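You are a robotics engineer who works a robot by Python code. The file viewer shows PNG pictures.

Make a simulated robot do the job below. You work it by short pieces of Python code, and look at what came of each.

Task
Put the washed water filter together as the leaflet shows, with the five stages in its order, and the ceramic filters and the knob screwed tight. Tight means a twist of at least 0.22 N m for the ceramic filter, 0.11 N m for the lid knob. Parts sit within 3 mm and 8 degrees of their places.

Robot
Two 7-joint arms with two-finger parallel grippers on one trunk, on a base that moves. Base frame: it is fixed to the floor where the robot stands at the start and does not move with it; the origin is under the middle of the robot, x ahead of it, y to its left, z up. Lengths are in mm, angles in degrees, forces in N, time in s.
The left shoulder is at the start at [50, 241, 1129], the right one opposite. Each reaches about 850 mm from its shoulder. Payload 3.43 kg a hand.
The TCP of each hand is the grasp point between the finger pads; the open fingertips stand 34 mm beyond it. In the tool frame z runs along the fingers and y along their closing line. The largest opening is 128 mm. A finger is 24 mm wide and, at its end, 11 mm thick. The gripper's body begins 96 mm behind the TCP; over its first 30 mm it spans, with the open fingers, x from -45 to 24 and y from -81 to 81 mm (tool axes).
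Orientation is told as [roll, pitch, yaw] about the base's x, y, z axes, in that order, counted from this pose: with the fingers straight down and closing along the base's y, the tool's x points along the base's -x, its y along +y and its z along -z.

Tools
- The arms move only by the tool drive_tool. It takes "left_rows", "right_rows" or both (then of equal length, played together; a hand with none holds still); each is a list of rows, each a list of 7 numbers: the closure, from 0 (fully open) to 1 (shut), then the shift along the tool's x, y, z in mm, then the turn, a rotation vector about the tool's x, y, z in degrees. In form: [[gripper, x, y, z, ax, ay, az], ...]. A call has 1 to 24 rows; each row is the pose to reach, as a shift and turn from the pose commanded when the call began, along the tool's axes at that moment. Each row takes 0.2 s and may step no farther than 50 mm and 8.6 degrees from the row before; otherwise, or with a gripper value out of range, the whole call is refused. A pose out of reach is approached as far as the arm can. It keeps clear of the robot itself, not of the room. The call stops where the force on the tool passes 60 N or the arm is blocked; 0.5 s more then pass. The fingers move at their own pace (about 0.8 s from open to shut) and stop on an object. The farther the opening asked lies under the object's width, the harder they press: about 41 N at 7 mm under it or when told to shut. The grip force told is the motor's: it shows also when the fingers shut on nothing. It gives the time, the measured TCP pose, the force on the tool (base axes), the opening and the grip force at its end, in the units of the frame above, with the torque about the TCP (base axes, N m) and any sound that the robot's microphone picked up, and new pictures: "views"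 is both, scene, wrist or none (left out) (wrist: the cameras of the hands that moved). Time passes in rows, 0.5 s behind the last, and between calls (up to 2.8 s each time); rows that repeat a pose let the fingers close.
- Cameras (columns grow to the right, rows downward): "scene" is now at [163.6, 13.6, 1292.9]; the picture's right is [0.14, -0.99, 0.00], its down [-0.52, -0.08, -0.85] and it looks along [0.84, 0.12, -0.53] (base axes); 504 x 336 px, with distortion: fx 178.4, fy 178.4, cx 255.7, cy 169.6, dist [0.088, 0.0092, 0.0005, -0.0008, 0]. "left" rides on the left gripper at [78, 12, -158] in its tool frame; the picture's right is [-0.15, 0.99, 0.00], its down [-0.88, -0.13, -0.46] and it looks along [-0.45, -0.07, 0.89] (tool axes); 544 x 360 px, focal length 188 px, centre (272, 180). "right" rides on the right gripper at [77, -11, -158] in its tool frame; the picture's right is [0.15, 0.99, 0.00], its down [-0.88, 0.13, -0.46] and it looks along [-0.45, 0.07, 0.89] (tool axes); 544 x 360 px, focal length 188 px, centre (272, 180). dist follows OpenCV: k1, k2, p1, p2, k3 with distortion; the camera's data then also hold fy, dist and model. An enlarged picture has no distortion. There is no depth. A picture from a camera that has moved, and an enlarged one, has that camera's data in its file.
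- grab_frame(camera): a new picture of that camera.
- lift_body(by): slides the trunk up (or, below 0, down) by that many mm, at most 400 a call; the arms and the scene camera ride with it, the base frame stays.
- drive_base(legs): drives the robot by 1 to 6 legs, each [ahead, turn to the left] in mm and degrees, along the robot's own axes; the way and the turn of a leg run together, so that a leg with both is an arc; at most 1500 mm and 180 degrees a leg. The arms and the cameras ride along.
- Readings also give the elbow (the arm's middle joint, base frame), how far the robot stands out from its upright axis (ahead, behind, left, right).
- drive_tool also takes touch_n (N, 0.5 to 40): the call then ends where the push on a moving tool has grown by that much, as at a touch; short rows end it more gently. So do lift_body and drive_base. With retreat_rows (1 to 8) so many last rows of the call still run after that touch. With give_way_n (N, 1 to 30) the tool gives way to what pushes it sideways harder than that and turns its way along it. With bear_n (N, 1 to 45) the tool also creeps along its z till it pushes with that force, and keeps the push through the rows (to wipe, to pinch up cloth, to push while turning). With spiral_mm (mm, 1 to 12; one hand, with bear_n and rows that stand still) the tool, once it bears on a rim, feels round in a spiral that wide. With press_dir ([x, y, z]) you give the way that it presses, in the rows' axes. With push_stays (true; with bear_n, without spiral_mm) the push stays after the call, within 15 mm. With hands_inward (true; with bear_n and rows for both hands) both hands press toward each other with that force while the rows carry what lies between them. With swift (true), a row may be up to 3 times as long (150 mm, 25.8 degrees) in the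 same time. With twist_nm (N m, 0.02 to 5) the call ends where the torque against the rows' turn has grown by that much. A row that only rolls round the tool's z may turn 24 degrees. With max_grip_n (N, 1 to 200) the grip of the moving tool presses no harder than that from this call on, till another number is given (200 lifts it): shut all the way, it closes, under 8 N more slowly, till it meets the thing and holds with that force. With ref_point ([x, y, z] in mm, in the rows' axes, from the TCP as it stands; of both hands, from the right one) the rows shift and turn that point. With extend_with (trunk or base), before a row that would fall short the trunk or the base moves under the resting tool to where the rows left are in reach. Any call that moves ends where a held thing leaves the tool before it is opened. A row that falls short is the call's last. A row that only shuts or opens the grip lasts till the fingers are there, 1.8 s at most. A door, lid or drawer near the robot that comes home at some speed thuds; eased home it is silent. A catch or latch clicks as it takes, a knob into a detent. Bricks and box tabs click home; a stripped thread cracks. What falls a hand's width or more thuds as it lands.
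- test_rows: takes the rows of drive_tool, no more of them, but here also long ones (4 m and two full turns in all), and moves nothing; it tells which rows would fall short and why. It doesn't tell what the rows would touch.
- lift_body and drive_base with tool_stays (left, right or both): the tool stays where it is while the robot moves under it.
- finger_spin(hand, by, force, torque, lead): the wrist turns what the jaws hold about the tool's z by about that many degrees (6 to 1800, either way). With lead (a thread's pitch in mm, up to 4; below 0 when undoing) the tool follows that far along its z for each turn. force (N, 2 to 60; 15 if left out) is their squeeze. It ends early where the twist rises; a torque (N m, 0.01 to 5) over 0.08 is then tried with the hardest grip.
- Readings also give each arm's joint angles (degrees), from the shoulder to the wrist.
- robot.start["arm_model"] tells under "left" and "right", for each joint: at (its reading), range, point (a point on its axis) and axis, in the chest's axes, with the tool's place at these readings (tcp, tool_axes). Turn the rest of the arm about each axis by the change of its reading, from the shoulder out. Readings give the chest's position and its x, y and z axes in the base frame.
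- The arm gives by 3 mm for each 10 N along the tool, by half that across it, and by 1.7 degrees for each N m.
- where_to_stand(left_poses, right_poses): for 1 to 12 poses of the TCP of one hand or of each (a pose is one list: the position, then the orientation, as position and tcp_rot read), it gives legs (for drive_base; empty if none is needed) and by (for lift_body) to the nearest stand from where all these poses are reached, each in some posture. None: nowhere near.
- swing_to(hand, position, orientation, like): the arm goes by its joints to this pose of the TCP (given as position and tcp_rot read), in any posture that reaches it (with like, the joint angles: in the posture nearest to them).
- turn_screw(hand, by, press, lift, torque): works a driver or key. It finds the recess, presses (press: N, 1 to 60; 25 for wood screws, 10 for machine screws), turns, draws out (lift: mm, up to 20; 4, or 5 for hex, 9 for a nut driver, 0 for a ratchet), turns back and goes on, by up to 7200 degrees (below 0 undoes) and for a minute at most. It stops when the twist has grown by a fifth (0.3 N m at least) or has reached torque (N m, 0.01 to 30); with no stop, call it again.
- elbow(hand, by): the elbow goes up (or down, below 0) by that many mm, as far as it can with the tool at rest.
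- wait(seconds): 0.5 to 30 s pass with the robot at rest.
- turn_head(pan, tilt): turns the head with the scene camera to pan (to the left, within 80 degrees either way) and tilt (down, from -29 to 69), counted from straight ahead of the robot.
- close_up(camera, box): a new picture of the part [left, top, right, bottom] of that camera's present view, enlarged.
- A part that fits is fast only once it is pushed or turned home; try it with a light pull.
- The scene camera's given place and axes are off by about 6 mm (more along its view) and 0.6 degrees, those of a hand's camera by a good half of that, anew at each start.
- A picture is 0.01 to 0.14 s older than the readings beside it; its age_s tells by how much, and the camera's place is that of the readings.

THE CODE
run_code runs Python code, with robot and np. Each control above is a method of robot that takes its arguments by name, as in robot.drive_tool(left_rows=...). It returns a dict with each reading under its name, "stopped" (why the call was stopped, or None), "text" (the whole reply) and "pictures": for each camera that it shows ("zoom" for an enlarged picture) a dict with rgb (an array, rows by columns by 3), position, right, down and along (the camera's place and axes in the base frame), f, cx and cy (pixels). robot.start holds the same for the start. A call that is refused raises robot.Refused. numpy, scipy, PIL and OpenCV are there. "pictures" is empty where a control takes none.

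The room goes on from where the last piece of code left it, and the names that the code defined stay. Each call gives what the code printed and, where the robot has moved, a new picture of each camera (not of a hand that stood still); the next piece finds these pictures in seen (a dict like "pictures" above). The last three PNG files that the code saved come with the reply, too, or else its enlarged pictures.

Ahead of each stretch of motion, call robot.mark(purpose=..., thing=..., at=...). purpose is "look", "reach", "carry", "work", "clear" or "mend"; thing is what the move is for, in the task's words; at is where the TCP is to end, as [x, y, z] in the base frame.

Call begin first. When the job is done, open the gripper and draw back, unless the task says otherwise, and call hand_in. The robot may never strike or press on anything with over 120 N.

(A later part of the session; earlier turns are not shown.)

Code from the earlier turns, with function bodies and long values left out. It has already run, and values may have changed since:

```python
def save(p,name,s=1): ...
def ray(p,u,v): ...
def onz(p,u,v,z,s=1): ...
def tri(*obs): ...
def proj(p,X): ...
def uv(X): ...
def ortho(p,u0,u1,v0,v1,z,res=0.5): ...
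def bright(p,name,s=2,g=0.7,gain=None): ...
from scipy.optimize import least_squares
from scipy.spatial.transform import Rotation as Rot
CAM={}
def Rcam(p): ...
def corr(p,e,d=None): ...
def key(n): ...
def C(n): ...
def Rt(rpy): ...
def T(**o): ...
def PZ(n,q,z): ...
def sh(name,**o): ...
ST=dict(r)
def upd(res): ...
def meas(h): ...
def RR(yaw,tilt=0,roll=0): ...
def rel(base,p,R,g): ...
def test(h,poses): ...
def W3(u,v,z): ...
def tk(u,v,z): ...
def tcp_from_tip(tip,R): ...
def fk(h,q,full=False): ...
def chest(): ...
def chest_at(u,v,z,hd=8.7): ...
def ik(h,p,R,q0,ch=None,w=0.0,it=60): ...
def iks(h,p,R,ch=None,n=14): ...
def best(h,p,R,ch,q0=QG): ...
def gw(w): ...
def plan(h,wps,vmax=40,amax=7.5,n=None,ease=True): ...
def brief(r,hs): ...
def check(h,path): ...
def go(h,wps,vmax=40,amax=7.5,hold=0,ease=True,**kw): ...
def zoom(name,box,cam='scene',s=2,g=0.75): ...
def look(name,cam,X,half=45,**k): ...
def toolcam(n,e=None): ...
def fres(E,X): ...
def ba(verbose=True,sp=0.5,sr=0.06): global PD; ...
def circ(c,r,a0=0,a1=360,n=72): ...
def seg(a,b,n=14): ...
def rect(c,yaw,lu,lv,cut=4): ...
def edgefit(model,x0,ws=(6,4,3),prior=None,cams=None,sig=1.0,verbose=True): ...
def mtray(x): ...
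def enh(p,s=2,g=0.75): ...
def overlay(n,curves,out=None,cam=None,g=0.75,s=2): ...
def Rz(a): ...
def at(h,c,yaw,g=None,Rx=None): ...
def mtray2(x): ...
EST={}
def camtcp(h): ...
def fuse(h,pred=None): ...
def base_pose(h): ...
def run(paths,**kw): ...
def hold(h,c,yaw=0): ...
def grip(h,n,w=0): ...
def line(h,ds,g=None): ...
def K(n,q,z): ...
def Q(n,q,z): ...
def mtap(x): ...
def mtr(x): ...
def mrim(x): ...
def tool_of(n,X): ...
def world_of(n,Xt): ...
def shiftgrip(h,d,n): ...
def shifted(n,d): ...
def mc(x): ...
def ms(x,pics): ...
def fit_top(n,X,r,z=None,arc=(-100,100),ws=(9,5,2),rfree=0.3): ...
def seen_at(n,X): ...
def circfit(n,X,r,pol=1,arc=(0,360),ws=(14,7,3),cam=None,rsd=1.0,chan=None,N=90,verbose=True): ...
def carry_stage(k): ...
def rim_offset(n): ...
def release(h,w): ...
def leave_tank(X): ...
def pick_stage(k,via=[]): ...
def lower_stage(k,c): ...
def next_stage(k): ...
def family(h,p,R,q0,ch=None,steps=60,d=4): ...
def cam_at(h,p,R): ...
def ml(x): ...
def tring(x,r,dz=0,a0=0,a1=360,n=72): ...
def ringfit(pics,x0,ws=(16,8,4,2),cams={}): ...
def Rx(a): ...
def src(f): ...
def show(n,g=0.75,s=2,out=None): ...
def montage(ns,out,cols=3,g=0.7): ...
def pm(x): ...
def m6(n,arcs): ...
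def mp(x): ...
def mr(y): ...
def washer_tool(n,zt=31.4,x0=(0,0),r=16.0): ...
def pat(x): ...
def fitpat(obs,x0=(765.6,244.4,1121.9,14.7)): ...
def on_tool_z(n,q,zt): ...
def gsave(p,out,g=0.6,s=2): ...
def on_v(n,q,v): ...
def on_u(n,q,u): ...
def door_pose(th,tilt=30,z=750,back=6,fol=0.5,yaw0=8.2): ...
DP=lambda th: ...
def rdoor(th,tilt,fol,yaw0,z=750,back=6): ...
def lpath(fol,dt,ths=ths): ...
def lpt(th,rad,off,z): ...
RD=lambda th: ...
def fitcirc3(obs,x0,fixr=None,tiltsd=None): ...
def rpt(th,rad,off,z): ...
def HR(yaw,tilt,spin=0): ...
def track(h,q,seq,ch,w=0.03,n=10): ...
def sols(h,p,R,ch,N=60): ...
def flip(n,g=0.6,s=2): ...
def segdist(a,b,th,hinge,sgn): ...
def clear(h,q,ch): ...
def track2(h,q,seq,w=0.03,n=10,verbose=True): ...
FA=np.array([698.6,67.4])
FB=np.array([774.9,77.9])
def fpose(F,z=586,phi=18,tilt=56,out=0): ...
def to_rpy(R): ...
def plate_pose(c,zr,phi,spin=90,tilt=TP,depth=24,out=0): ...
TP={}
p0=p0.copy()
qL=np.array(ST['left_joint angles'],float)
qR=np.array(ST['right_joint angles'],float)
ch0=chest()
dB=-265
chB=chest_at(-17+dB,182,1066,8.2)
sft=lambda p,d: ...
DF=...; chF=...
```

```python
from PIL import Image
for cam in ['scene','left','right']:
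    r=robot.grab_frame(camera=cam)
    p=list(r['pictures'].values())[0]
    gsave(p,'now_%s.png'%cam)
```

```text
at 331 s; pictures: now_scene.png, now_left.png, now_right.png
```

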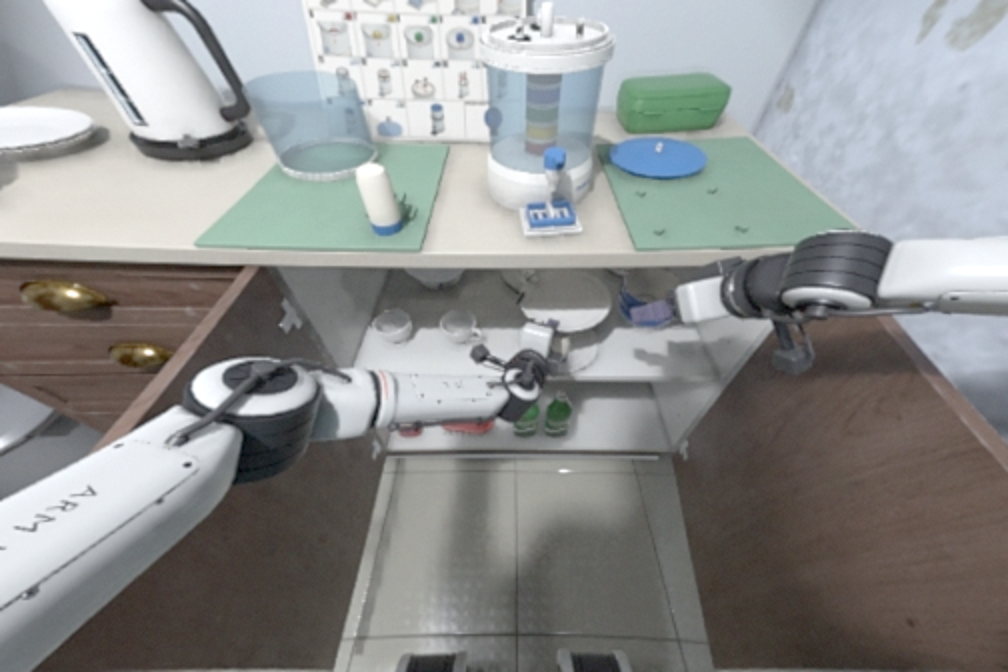

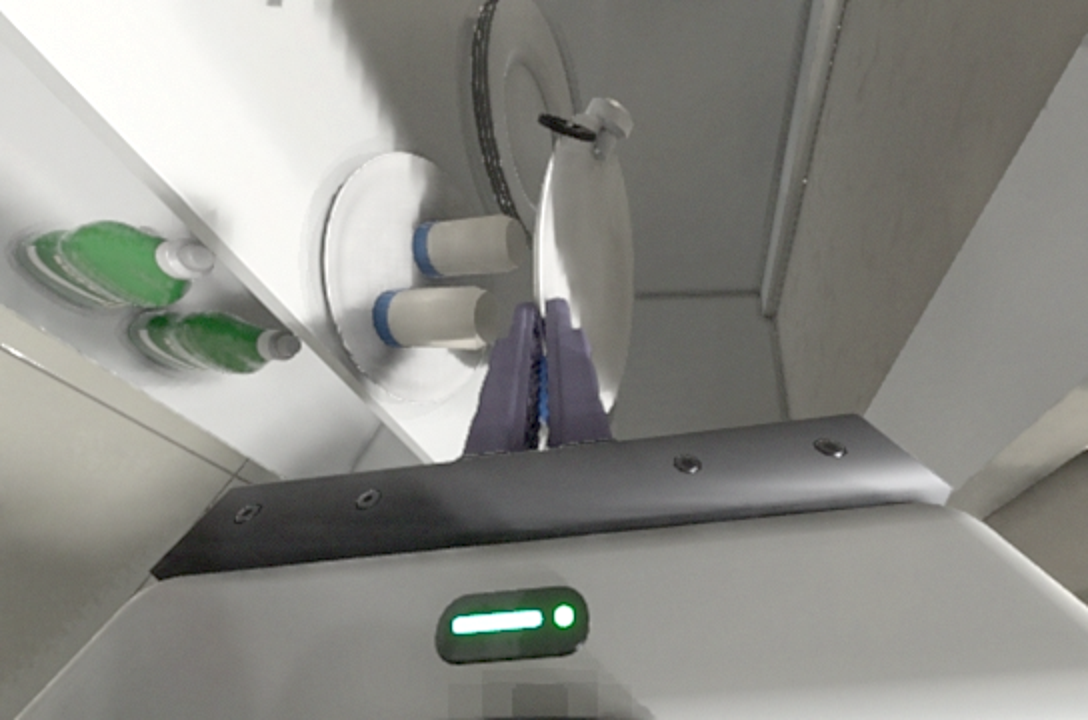

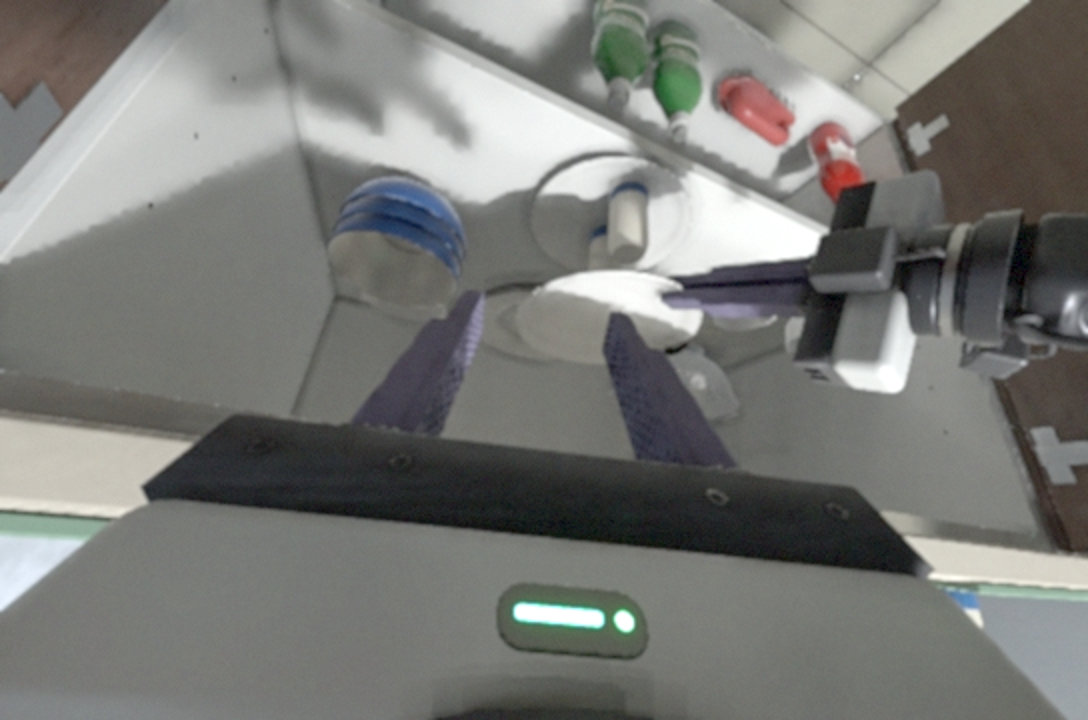

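```python
print(TP if np.isscalar(TP) else type(TP)); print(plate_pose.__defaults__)
qL=ST['left_joint angles']; qR=ST['right_joint angles']
c0=chest(); print(uv(c0[0]))
DB=265; DF=372
chA=chest_at(uv(c0[0])[0]-DB,uv(c0[0])[1],c0[0][2],8.3); chB=chest_at(uv(c0[0])[0]-DB+DF,uv(c0[0])[1],c0[0][2],8.3)
pL,RL=EST['left']; pR,RRr=EST['right']
seq=[(sft(pL,-DB),RL,chA),(*plate_pose([440,66],740,-25),chA),(*plate_pose([350,60],850,-42),chA),(*plate_pose([540-DF,15],975,-85),chA)]
q=track2('left',qL,seq)
kn=np.array([540,15])+108*np.array([np.cos(np.radians(48-65)),np.sin(np.radians(48-65))]); print(kn)
seq=[(sft(pR,-DB),RRr,chA),(W3(330,-120,960),HR(5,25),chA),(W3(kn[0]-DF,kn[1]-20,1090),HR(-17,0),chA)]
q=track2('right',qR,seq)
```

```text
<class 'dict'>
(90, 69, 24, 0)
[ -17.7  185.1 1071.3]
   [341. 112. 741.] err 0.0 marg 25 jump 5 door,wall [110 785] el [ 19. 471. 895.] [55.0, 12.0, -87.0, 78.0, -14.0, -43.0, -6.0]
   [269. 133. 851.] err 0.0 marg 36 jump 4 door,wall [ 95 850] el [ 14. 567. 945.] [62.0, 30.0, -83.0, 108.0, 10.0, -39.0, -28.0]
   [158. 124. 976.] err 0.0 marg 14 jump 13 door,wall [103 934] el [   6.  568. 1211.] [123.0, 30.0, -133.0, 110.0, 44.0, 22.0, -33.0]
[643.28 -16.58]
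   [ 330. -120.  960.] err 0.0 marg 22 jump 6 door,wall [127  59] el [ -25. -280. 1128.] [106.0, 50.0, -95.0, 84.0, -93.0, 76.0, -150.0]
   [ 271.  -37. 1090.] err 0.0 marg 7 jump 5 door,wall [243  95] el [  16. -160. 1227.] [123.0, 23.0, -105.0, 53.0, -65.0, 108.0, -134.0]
at 331 s; pictures: none, as the robot has not moved
```

```python
robot.mark(purpose='carry',thing='dinner plate with the washer and the lid knob on it',at=list(map(float,sft(EST['left'][0],-265).round())))
r=upd(robot.drive_base(legs=[[-265,0]])); brief(r,['left','right']); print(r['robot x, y, heading'],r['chest position'])
EST.clear(); fuse('left'); fuse('right')
```

```text
left pos [345.7, 159.3, 684.9] uv [364.9 108.4 684.9] rot [68.8, -0.2, -101.8] F [-0.1, 0.4, -3.8] T [0.09, 0.4, -0.02] w 4.8 gf 40.9 q [  64.    0. -112.   57.  -15.  -42.   23.]
right pos [293.8, -20.3, 814.1] uv [287.9 -62.  814.1] rot [0.2, -40.4, 23.5] F [0.0, 0.6, 0.2] T [-0.03, 0.01, 0.03] w 65.8 gf 0.1 q [ 104.   56. -122.  108. -124.   39. -123.]
t 333.7 stopped: None ['stops so far: 1']
[-309.3, 144.4, 8.5] [-312.2, 141.4, 1071.5]
left est [344.3 159.  684.1] uv [363.4 108.3 684.1] read-est [1.4 0.3 0.8] cam-est [-1.1 -0.2 -0.6]
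right est [294.2 -21.4 814.5] uv [288.2 -63.2 814.5] read-est [-0.4  1.1 -0.4] cam-est [ 0.3 -0.9  0.3]
at 334 s; pictures: scene, right, left
```

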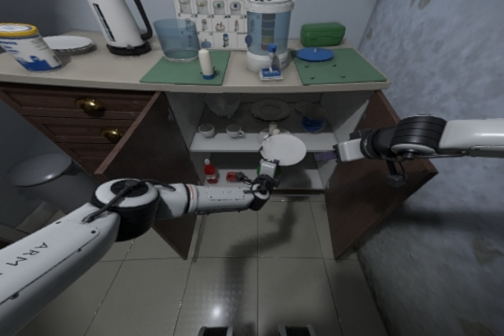

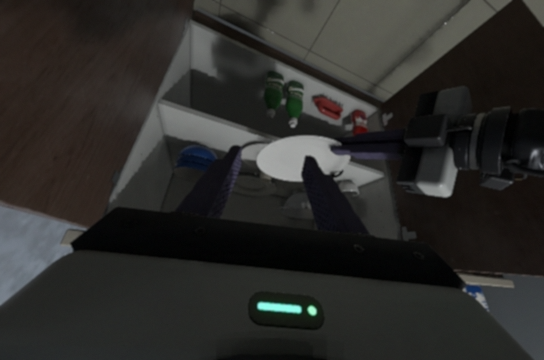

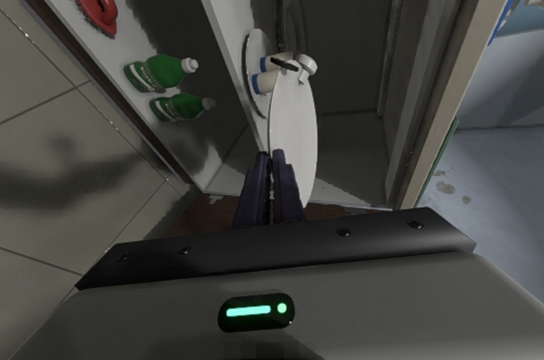

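```python
zoom('po1',[245,35,335,95],'left',g=0.7)
cu=uv(chest()[0])[0]; print(cu)
DF=90-cu; print(DF)
wl=[(*plate_pose([436,66],740,-25),1.0),(*plate_pose([347,60],850,-42),1.0),(*plate_pose([540-DF,15],975,-85),1.0)]
pl_=plan('left',wl,vmax=32,amax=6); n=len(pl_); print(n)
pr_=plan('right',[(W3(300,-125,950),HR(8,28),gw(60)),(W3(662-DF,-70,1085),HR(-10,10),gw(54))],n=n-3); pr_+= [pr_[-1]]*(n-len(pr_))
print(check('left',pl_),check('right',pr_))
for a,b in zip(pl_,pr_):
    pc=a[0]+a[1][:,2]*10.4; d=a[1][:,2].copy(); d[2]=0; d/=np.linalg.norm(d); pc=pc+d*99.6
    tip=b[0]+b[1][:,2]*34; print(uv(pc).round(),uv(tip).round(),round(np.hypot(max(0,np.linalg.norm((tip-pc)[:2])-115),tip[2]-pc[2])))
```

```text
-288.8
378.8
18
every row is in reach
every row is in reach
True True
[464.  70. 684.] [310. -61. 792.] 139
[459.  69. 696.] [312. -70. 803.] 139
[449.  68. 714.] [314. -85. 821.] 139
[435.  66. 739.] [316. -99. 842.] 136
[417.  63. 765.] [ 316. -110.  864.] 131
[397.  62. 791.] [ 317. -118.  886.] 125
[376.  62. 816.] [ 316. -122.  908.] 121
[356.  61. 839.] [ 315. -123.  930.] 117
[334.  57. 859.] [ 312. -121.  952.] 113
[311.  51. 878.] [ 309. -115.  974.] 109
[288.  45. 896.] [ 304. -107.  996.] 107
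[264.  39. 914.] [ 299.  -95. 1018.] 107
[240.  34. 930.] [ 294.  -83. 1036.] 108
[215.  28. 945.] [ 290.  -74. 1048.] 104
[192.  22. 958.] [ 289.  -71. 1052.] 96
[175.  18. 966.] [ 289.  -71. 1052.] 90
[165.  16. 971.] [ 289.  -71. 1052.] 89
[161.  15. 972.] [ 289.  -71. 1052.] 88
at 334 s; pictures: scene, po1.png
```

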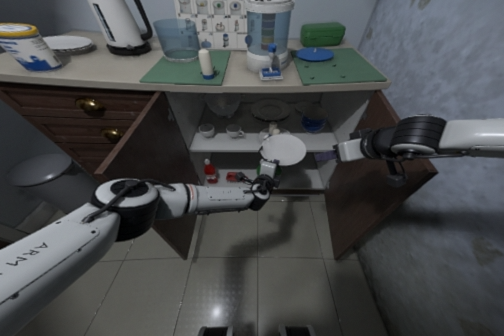

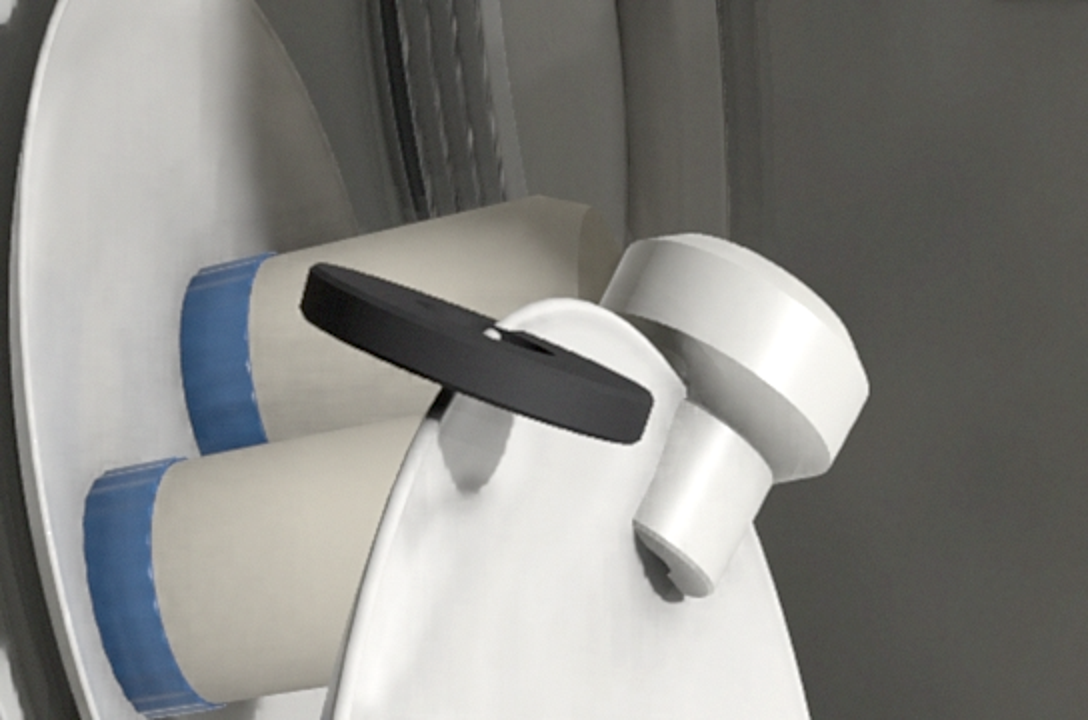

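```python
robot.mark(purpose='carry',thing='dinner plate with the washer and the lid knob on it',at=list(map(float,pl_[-1][0].round())))
r=run({'left':pl_,'right':pr_})
zoom('po2',[245,35,335,95],'left',g=0.7)
```

```text
left pos [131.7, 145.8, 975.2] uv [151.1 125.5 975.2] rot [68.9, 0.3, -166.6] F [0.0, 0.2, -4.3] T [0.39, 0.09, -0.02] w 4.9 gf 41.2 q [ 110.   37. -117.  110.   -1.   16.    6.]
right pos [290.6, -28.6, 1085.5] uv [ 283.5  -69.8 1085.5] rot [0.2, -9.9, -1.6] F [-0.3, 0.1, -0.5] T [0.03, -0.04, 0.02] w 53.7 gf 0.1 q [ 129.   30. -113.   63.  -66.   96. -141.]
t 337.8 stopped: None ["left joints allow a turn about the tool's z of: [230.0, -220.0]", "right joints allow a turn about the tool's z of: [320.0, -30.0]", 'stops so far: 1']
left est [132.2 145.1 976. ] uv [151.6 124.8 976. ] read-est [-0.5  0.7 -0.8] cam-est [0.1 0.5 0.3]
right est [ 289.9  -28.9 1085.4] uv [ 282.8  -69.9 1085.4] read-est [0.7 0.3 0.1] cam-est [-1.1 -0.2  0.5]
at 338 s; pictures: scene, right, left, po2.png
```

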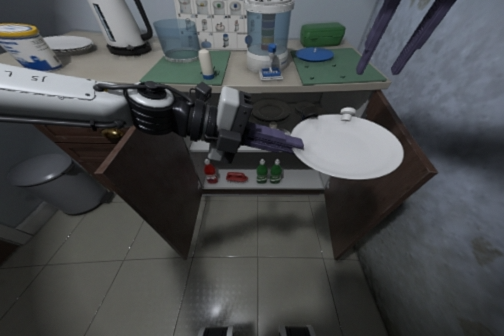

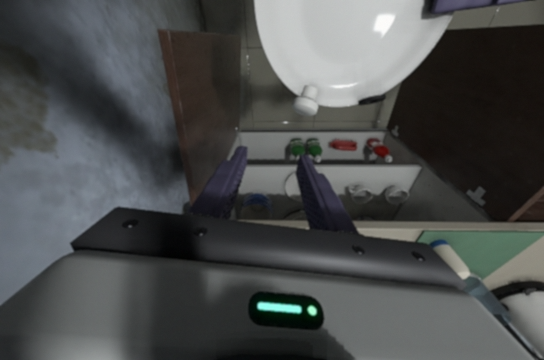

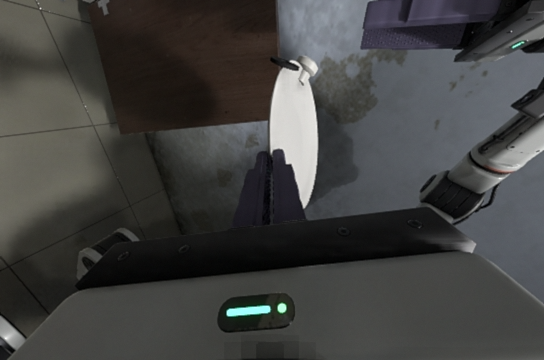

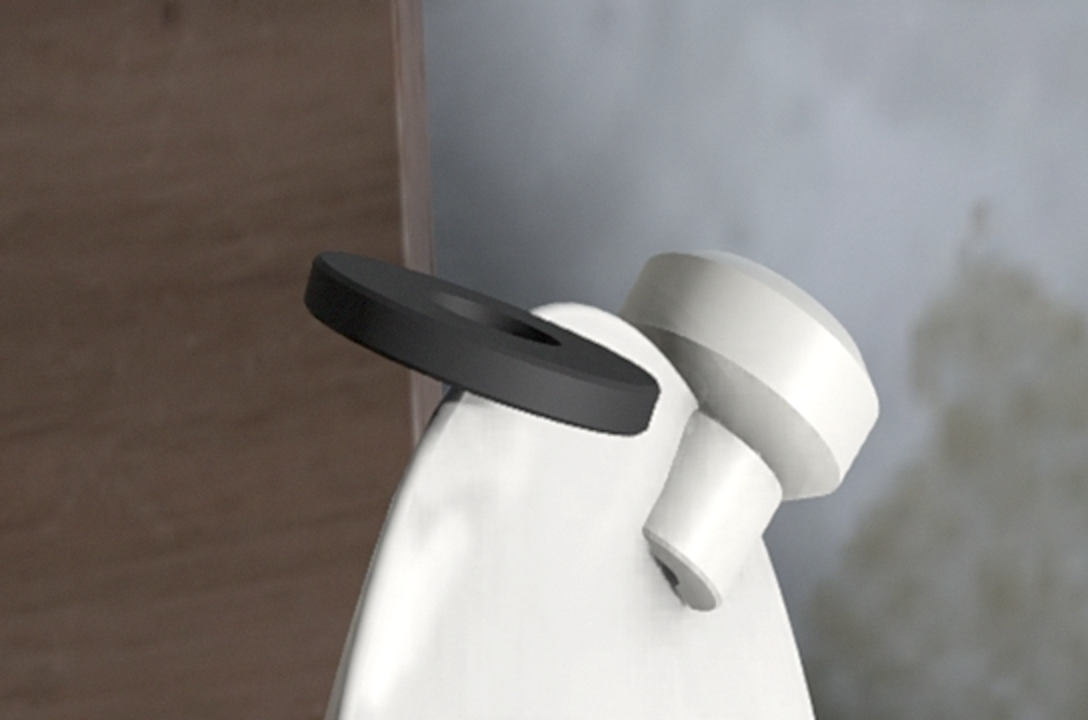

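```python
robot.mark(purpose='carry',thing='dinner plate with the washer and the lid knob on it',at=list(map(float,sft(EST['left'][0],378).round())))
r=upd(robot.drive_base(legs=[[378,0]])); brief(r,['left','right']); print(r['robot x, y, heading'],r['chest position'],uv(r['chest position']))
EST.clear(); fuse('left'); fuse('right')
zoom('k1l',[245,35,335,95],'left',g=0.7)
zoom('k1r',[280,65,400,145],'right',g=0.7)
zoom('k1s',[300,85,400,151],'scene',g=0.7)
```

```text
left pos [508.9, 204.2, 975.2] uv [532.8 129.5 975.2] rot [69.1, 0.1, -166.3] F [-0.1, -0.7, -2.9] T [0.5, 0.15, 0.04] w 4.9 gf 40.1 q [ 110.   37. -117.  110.   -1.   16.    6.]
right pos [667.8, 32.8, 1085.5] uv [ 665.7  -62.8 1085.5] rot [0.2, -10.0, -1.2] F [1.1, 0.0, -0.8] T [-0.02, -0.02, 0.04] w 53.7 gf 0.1 q [ 129.   30. -113.   63.  -66.   95. -141.]
t 340.8 stopped: None ['stops so far: 1']
[61.4, 199.1, 9.0] [63.5, 198.5, 1071.0] [  91.2  187.4 1071. ]
left est [508.4 204.7 975.6] uv [532.4 130.1 975.6] read-est [ 0.5 -0.5 -0.4] cam-est [-0.4  0.4  0.3]
right est [ 667.    32.8 1085.8] uv [ 664.9  -62.6 1085.8] read-est [ 0.8 -0.  -0.3] cam-est [-0.6  0.   0.2]
at 342 s; pictures: scene, right, left, k1l.png, k1r.png, k1s.png
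```

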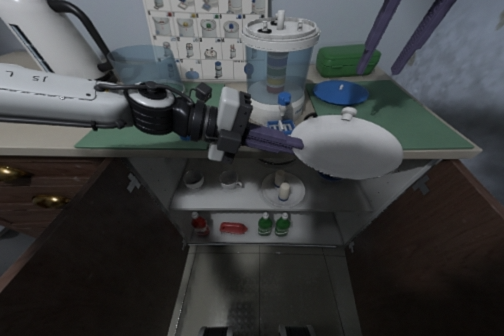

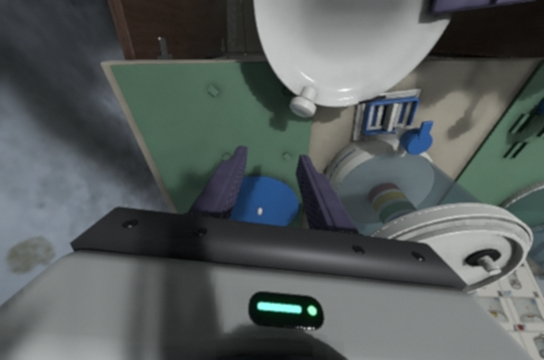

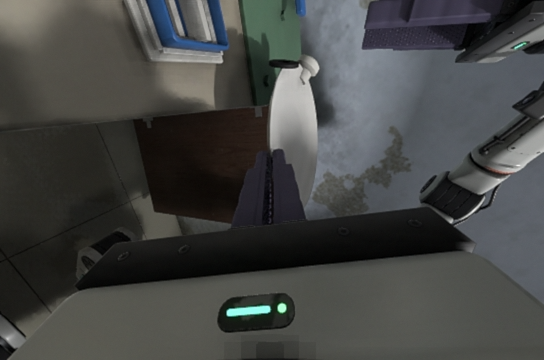

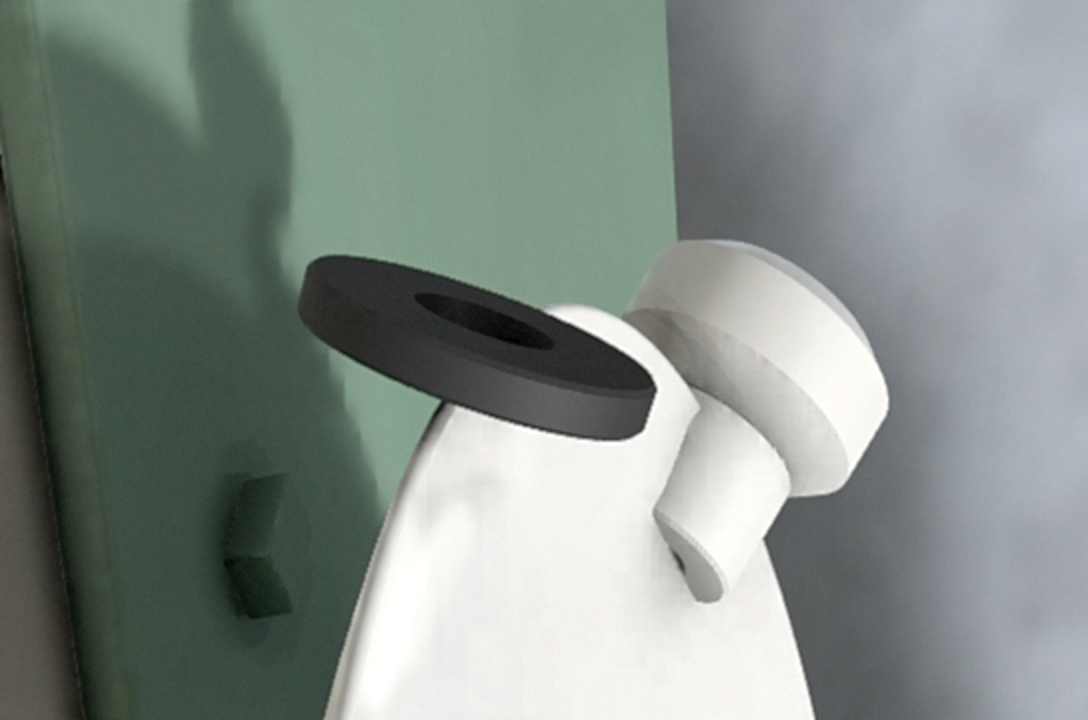

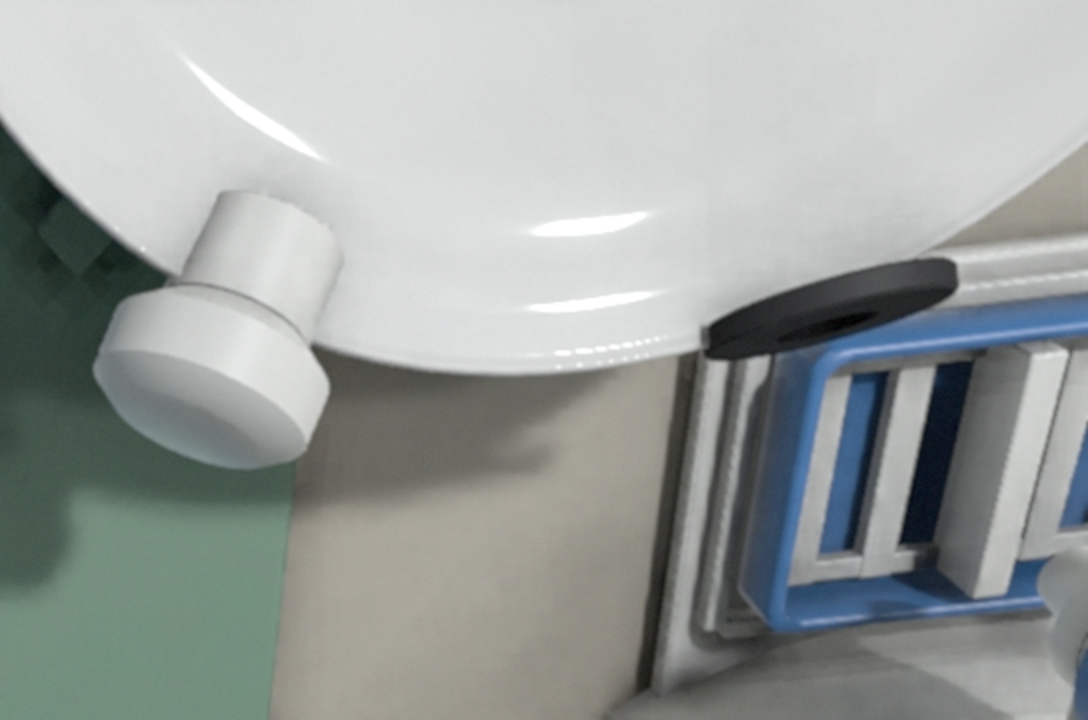

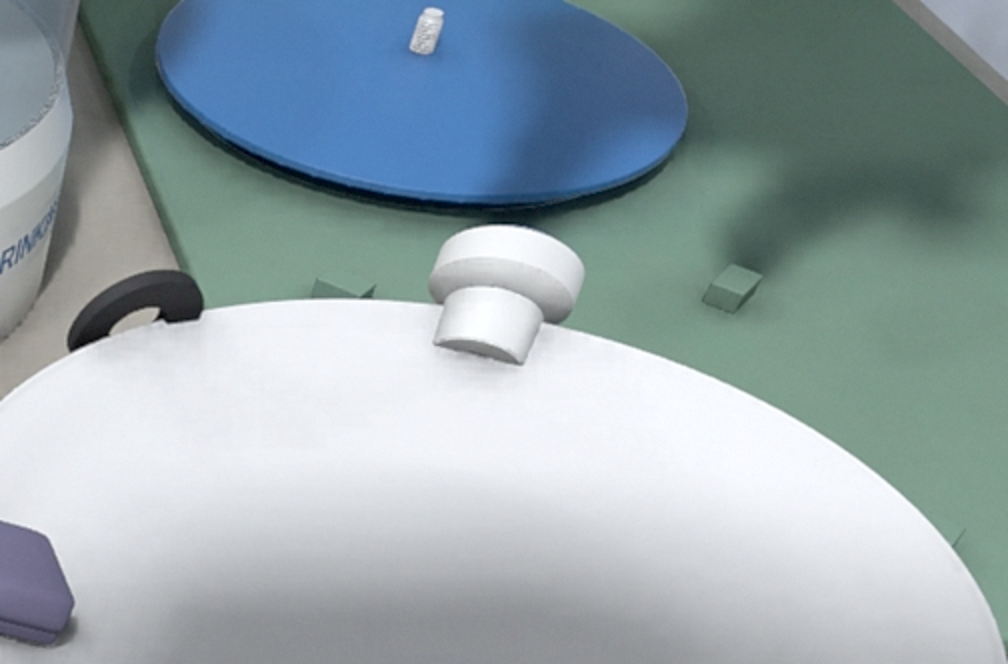

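```python
def axis_of(az,el): 
    a=np.radians(az+8.2); e=np.radians(el); return np.array([np.cos(a)*np.cos(e),np.sin(a)*np.cos(e),np.sin(e)])
def ring3(c,ax,r,n=361):
    e1=np.cross(ax,[0,0,1.]); 
    if np.linalg.norm(e1)<1e-6: e1=np.array([1.,0,0])
    e1/=np.linalg.norm(e1); e2=np.cross(ax,e1); t=np.linspace(0,2*np.pi,n); return np.array(c)+r*(np.cos(t)[:,None]*e1+np.sin(t)[:,None]*e2)
def cdist(q,a):
    d=np.linalg.norm(q-np.array(a),axis=1); i=d.argmin(); n=len(q)-1; t=q[(i+1)%n]-q[(i-1)%n]; t/=np.linalg.norm(t); v=np.array(a)-q[i]; return t[0]*v[1]-t[1]*v[0]
def fitrings(model,obs,x0,sd,shift=12):
    """model(x)->dict of rings; obs: (picture,ring,points 2x); each picture may be shifted a little"""
    names=sorted({o[0] for o in obs}); CC={n:C(n) for n in names}; nx=len(x0)
    def res(y):
        M=model(y[:nx]); out=[]
        for n,k,Q in obs:
            i=names.index(n); q=proj(CC[n],M[k])*2+y[nx+2*i:nx+2*i+2]; out+=[cdist(q,a)/2 for a in Q]
        out+=list((y[:nx]-np.array(x0))/np.array(sd))
        for i,n in enumerate(names): out+=list(y[nx+2*i:nx+2*i+2]/(shift*(3 if CAM[n]=='scene' else 1)))
        return np.array(out)
    s=least_squares(res,np.r_[x0,np.zeros(2*len(names))],loss='soft_l1',diff_step=None,x_scale=1); print(s.x[:nx].round(1),dict(zip(names,s.x[nx:].reshape(-1,2).round().tolist())),'rms',np.sqrt((s.fun**2).mean()).round(2)); return s.x[:nx]
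def kmodel(x):
    c=W3(*x[:3]); ax=axis_of(x[3],x[4]); return {'A':ring3(c,ax,x[5]),'B':ring3(c+ax*x[6],ax,x[5]),'C':ring3(c-ax*x[8],ax,x[7]),'D':ring3(c,ax,x[7])}
X=sh('head bottom',k1l=(745,400),k1s=(507,291),k1r=(228,340))
obs=[('k1l','A',[(625,312),(660,308),(720,327),(780,370),(825,425),(845,470),(830,492),(795,497)]),('k1s','A',[(430,283),(445,265),(490,257),(540,268),(570,290),(578,308),(560,323)]),('k1r','A',[(125,298),(170,284),(240,297),(300,337),(328,385)]),
('k1l','B',[(672,242),(720,243),(780,272),(840,325),(875,375),(888,410)]),('k1r','B',[(95,370),(110,352),(160,347),(230,370),(285,410),(305,445),(150,435),(105,395)]),('k1s','B',[(440,245),(470,228),(510,225),(560,240),(585,270)]),
('k1l','C',[(655,512),(685,528),(712,560),(722,590),(705,602)]),('k1s','C',[(434,343),(460,338),(500,348),(524,364)]),('k1r','C',[(218,195),(250,191),(300,205),(335,235),(343,258)])]
KX=fitrings(kmodel,obs,[*uv(X),-20,25,15,10,8.5,15],[20,20,20,30,30,3,4,3,6])
def wmodel(x):
    c=W3(*x[:3]); ax=axis_of(x[3],x[4]); return {'O':ring3(c+ax*x[6]/2,ax,x[5]),'I':ring3(c-ax*x[6]/2,ax,x[5]),'H':ring3(c+ax*x[6]/2,ax,x[7]),'G':ring3(c-ax*x[6]/2,ax,x[7])}
X=sh('washer',k1l=(485,320),k1r=(838,325),k1s=(135,322))
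obs=[('k1l','O',[(310,262),(345,255),(420,265),(520,298),(600,338),(650,378),(640,392),(580,388),(480,360),(380,318),(325,285)]),('k1l','I',[(299,308),(330,345),(400,385),(500,422),(580,440),(630,438)]),('k1l','H',[(415,297),(450,293),(510,310),(553,343),(520,348),(460,330)]),
('k1r','I',[(703,330),(750,303),(820,277),(890,261),(945,258)]),('k1r','O',[(712,358),(760,356),(850,337),(920,311),(957,283)]),('k1s','I',[(69,347),(85,315),(120,290),(160,280),(190,295)]),('k1s','G',[(108,332),(120,315),(145,306),(160,312)])]
WX=fitrings(wmodel,obs,[*uv(X),20,10,16,4,6.5],[20,20,20,30,30,0.7,1,1])
for n in ['k1l','k1r','k1s']:
    overlay(n,[c[::6] for c in list(kmodel(KX).values())+list(wmodel(WX).values())])
```

```text
head bottom [628.5  64.5 980.4] uv [631.3 -25.8 980.4] [1.1, 1.1, 1.1]
[631.4 -25.4 977.8 -26.7  33.3  16.    8.2  11.   17.5] {'k1l': [4.0, -5.0], 'k1r': [-3.0, 10.0], 'k1s': [5.0, -8.0]} rms 1.04
washer [615.3 148.9 974.9] uv [630.2  59.6 974.9] [0.5, 1.0, 1.4]
[629.1  59.3 974.2  12.2  28.8  15.7   3.7   6.4] {'k1l': [1.0, 3.0], 'k1r': [-2.0, -0.0], 'k1s': [-4.0, -9.0]} rms 0.97
at 342 s; pictures: k1l.png, k1r.png, k1s.png
```

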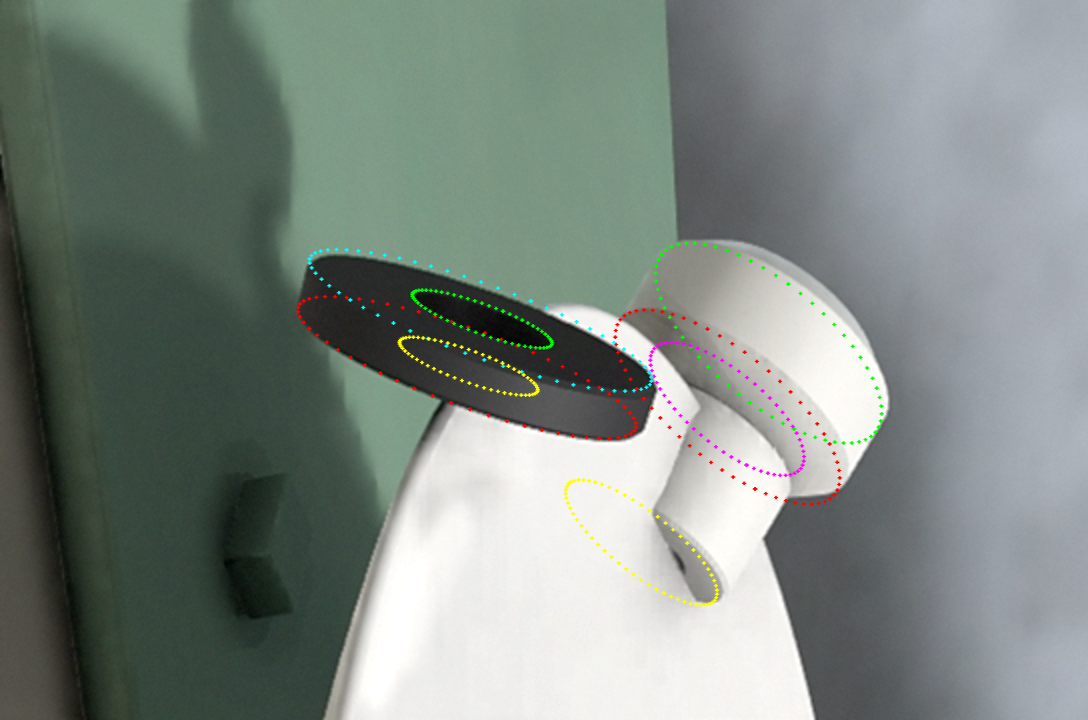

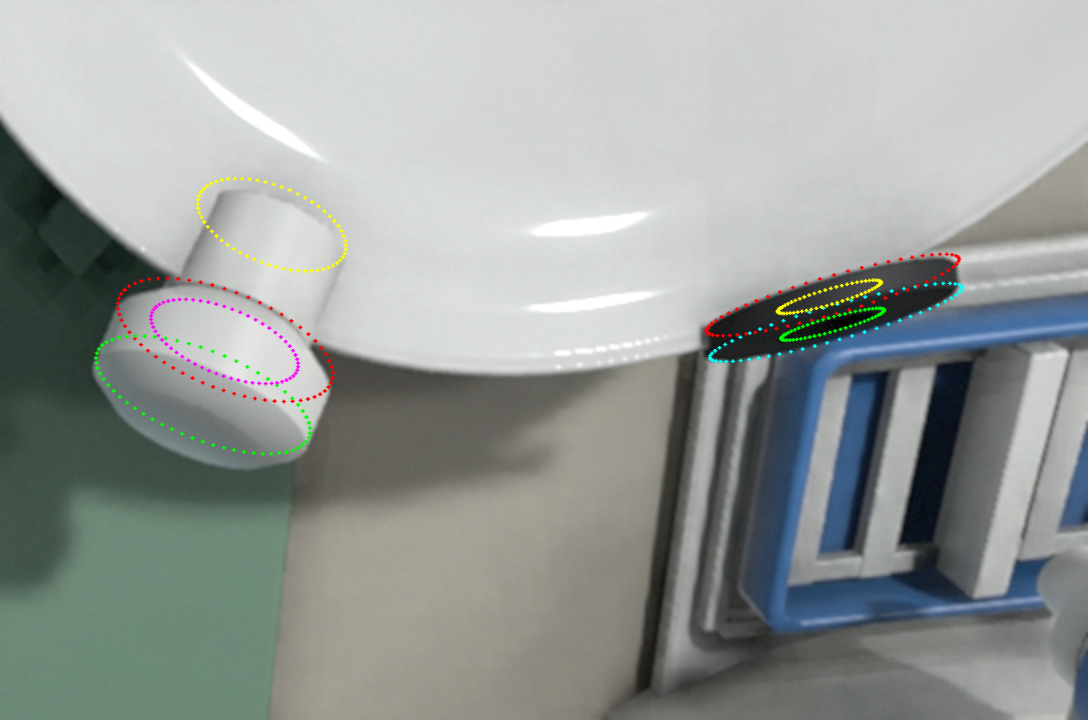

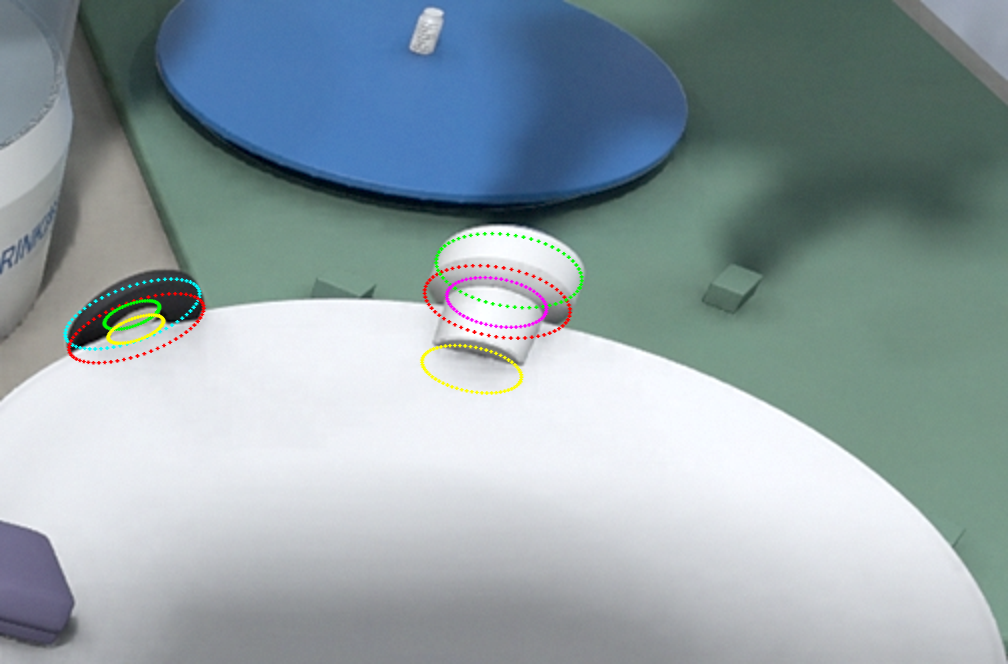

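```python
def pmodel(x):
    R=Rot.from_euler('xy',x[3:5],degrees=True).as_matrix(); return {'R':ring3(W3(*x[:3]),R[:,2],x[5],1441)}
obs=[('k1r','R',[(0,118),(60,190),(120,240),(175,277),(320,346),(400,363),(500,374),(600,368),(700,349),(935,248),(1000,210),(1088,146)]),('k1s','R',[(0,402),(30,372),(65,350),(205,308),(300,299),(400,301),(560,325),(650,352),(750,398),(850,462),(930,535),(985,600)]),('k1l','R',[(325,720),(350,630),(380,540),(410,465),(440,405),(555,306),(590,307),(630,325),(670,365),(765,540),(790,630),(815,720)])]
PX=fitrings(pmodel,obs,[543,20,975,0.1,0.1,99.6],[20,20,20,5,5,0.5])
rim=pmodel(PX)['R']
for nm,c in (('washer',W3(*WX[:3])),('knob',W3(*KX[:3]))):
    i=np.linalg.norm(rim-c,axis=1).argmin(); print(nm,uv(c),'nearest rim',uv(rim[i]))
ch=chest(); qR=ST['right_joint angles']; pR,RRr=EST['right']
Rw=HR(WX[3],WX[4],90); print(Rw.round(2),axis_of(WX[3],WX[4]).round(2))
pw=W3(*WX[:3])-Rw[:,2]*(34.4+6.5)
for spot,yaw in (((700,-90),25),((700,-105),15),((700,-105),0),((690,-120),10)):
    Rm=HR(yaw,48,90); pm=W3(*spot,909)-Rm[:,2]*(34.4+22)
    print(spot,yaw)
    seq=[(pR,RRr,ch),(pw-Rw[:,2]*45,Rw,ch),(pw,Rw,ch),(pw+axis_of(12,29)*25+[0,0,20],Rw,ch),(W3(670,-70,1030),HR(yaw,40,90),ch),(pm,Rm,ch)]
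    q=track2('right',qR,seq)
```

```text
[535.   18.9 975.5  -3.   -0.5 101.2] {'k1l': [1.0, 1.0], 'k1r': [-3.0, 4.0], 'k1s': [-2.0, -1.0]} rms 1.02
washer [629.1  59.3 974.2] nearest rim [628.1  58.7 973.6]
knob [631.4 -25.4 977.8] nearest rim [626.9 -23.5 978. ]
[[-0.35  0.82  0.45]
 [ 0.94  0.31  0.17]
 [-0.    0.48 -0.88]] [0.82 0.31 0.48]
(700, -90) 25
   [ 589.   51. 1050.] err 0.0 marg 21 jump 11 door,wall [202 123] el [ 349. -241. 1208.] [125.0, 41.0, -97.0, 108.0, -84.0, 81.0, -34.0]
   [ 610.   55. 1010.] err 0.0 marg 34 jump 1 door,wall [200 126] el [ 367. -237. 1185.] [118.0, 40.0, -97.0, 108.0, -90.0, 78.0, -33.0]
   [ 631.   60. 1042.] err 0.0 marg 35 jump 1 door,wall [200 131] el [ 373. -221. 1196.] [119.0, 37.0, -95.0, 99.0, -87.0, 80.0, -38.0]
   [ 670.  -70. 1030.] err 0.0 marg 36 jump 4 door,wall [169  55] el [ 308. -312. 1121.] [107.0, 61.0, -86.0, 100.0, -90.0, 68.0, -72.0]
   [ 662. -108.  947.] err 0.0 marg 34 jump 2 door,wall [138  23] el [ 252. -344. 1070.] [88.0, 74.0, -81.0, 110.0, -100.0, 50.0, -75.0]
(700, -105) 15
   [ 589.   51. 1050.] err 0.0 marg 21 jump 11 door,wall [202 123] el [ 349. -241. 1208.] [125.0, 41.0, -97.0, 108.0, -84.0, 81.0, -34.0]
   [ 610.   55. 1010.] err 0.0 marg 34 jump 1 door,wall [200 126] el [ 367. -237. 1185.] [118.0, 40.0, -97.0, 108.0, -90.0, 78.0, -33.0]
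   [ 631.   60. 1042.] err 0.0 marg 35 jump 1 door,wall [200 131] el [ 373. -221. 1196.] [119.0, 37.0, -95.0, 99.0, -87.0, 80.0, -38.0]
   [ 670.  -70. 1030.] err 0.0 marg 36 jump 2 door,wall [174  60] el [ 313. -307. 1129.] [109.0, 59.0, -89.0, 104.0, -97.0, 71.0, -57.0]
   [ 660. -116.  947.] err 0.0 marg 30 jump 2 door,wall [140  23] el [ 253. -344. 1073.] [90.0, 74.0, -83.0, 114.0, -112.0, 54.0, -57.0]
(700, -105) 0
   [ 589.   51. 1050.] err 0.0 marg 21 jump 11 door,wall [202 123] el [ 349. -241. 1208.] [125.0, 41.0, -97.0, 108.0, -84.0, 81.0, -34.0]
   [ 610.   55. 1010.] err 0.0 marg 34 jump 1 door,wall [200 126] el [ 367. -237. 1185.] [118.0, 40.0, -97.0, 108.0, -90.0, 78.0, -33.0]
   [ 631.   60. 1042.] err 0.0 marg 35 jump 1 door,wall [200 131] el [ 373. -221. 1196.] [119.0, 37.0, -95.0, 99.0, -87.0, 80.0, -38.0]
   [ 670.  -70. 1030.] err 0.0 marg 35 jump 2 door,wall [183  74] el [ 327. -292. 1147.] [113.0, 55.0, -93.0, 106.0, -105.0, 77.0, -36.0]
   [ 658. -105.  947.] err 0.0 marg 25 jump 2 door,wall [147  37] el [ 284. -330. 1084.] [95.0, 67.0, -90.0, 119.0, -126.0, 66.0, -30.0]
(690, -120) 10
   [ 589.   51. 1050.] err 0.0 marg 21 jump 11 door,wall [202 123] el [ 349. -241. 1208.] [125.0, 41.0, -97.0, 108.0, -84.0, 81.0, -34.0]
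   [ 610.   55. 1010.] err 0.0 marg 34 jump 1 door,wall [200 126] el [ 367. -237. 1185.] [118.0, 40.0, -97.0, 108.0, -90.0, 78.0, -33.0]
   [ 631.   60. 1042.] err 0.0 marg 35 jump 1 door,wall [200 131] el [ 373. -221. 1196.] [119.0, 37.0, -95.0, 99.0, -87.0, 80.0, -38.0]
   [ 670.  -70. 1030.] err 0.0 marg 35 jump 2 door,wall [177  64] el [ 317. -303. 1134.] [110.0, 58.0, -90.0, 105.0, -100.0, 72.0, -50.0]
   [ 649. -127.  947.] err 0.0 marg 26 jump 2 door,wall [141  20] el [ 244. -347. 1074.] [91.0, 75.0, -85.0, 118.0, -116.0, 56.0, -49.0]
at 342 s; pictures: none, as the robot has not moved
```

```python
robot.mark(purpose='reach',thing='washer',at=list(map(float,pw.round())))
path=plan('right',[(W3(625,0,1070),HR(2,20,48),gw(36)),(pw-Rw[:,2]*28,Rw,gw(22))])
if check('right',path):
    r=run({'right':path})
    zoom('w2l',[235,25,355,105],'left',g=0.7)
    look('w2r','right',W3(*WX[:3]),50,g=0.7)
    look('w2s','scene',W3(*WX[:3])+[0,0,15],42,g=0.7)
```

```text
every row is in reach
right pos [584.2, 138.6, 1036.3] uv [ 598.    53.9 1036.3] rot [29.1, 0.0, -69.4] F [-0.2, -0.5, 0.1] T [0.01, -0.02, -0.02] w 22.5 gf 0.0 q [ 140.   36. -120.  108.  -75.   65.  -36.]
t 344.9 stopped: None ["right joints allow a turn about the tool's z of: [220.0, -130.0]", 'stops so far: 1']
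right est [ 583.   136.9 1035. ] uv [ 596.5   52.3 1035. ] read-est [1.2 1.7 1.3] cam-est [-1.2 -1.3 -0.4]
at 346 s; pictures: scene, right, w2l.png, w2r.png, w2s.png
```

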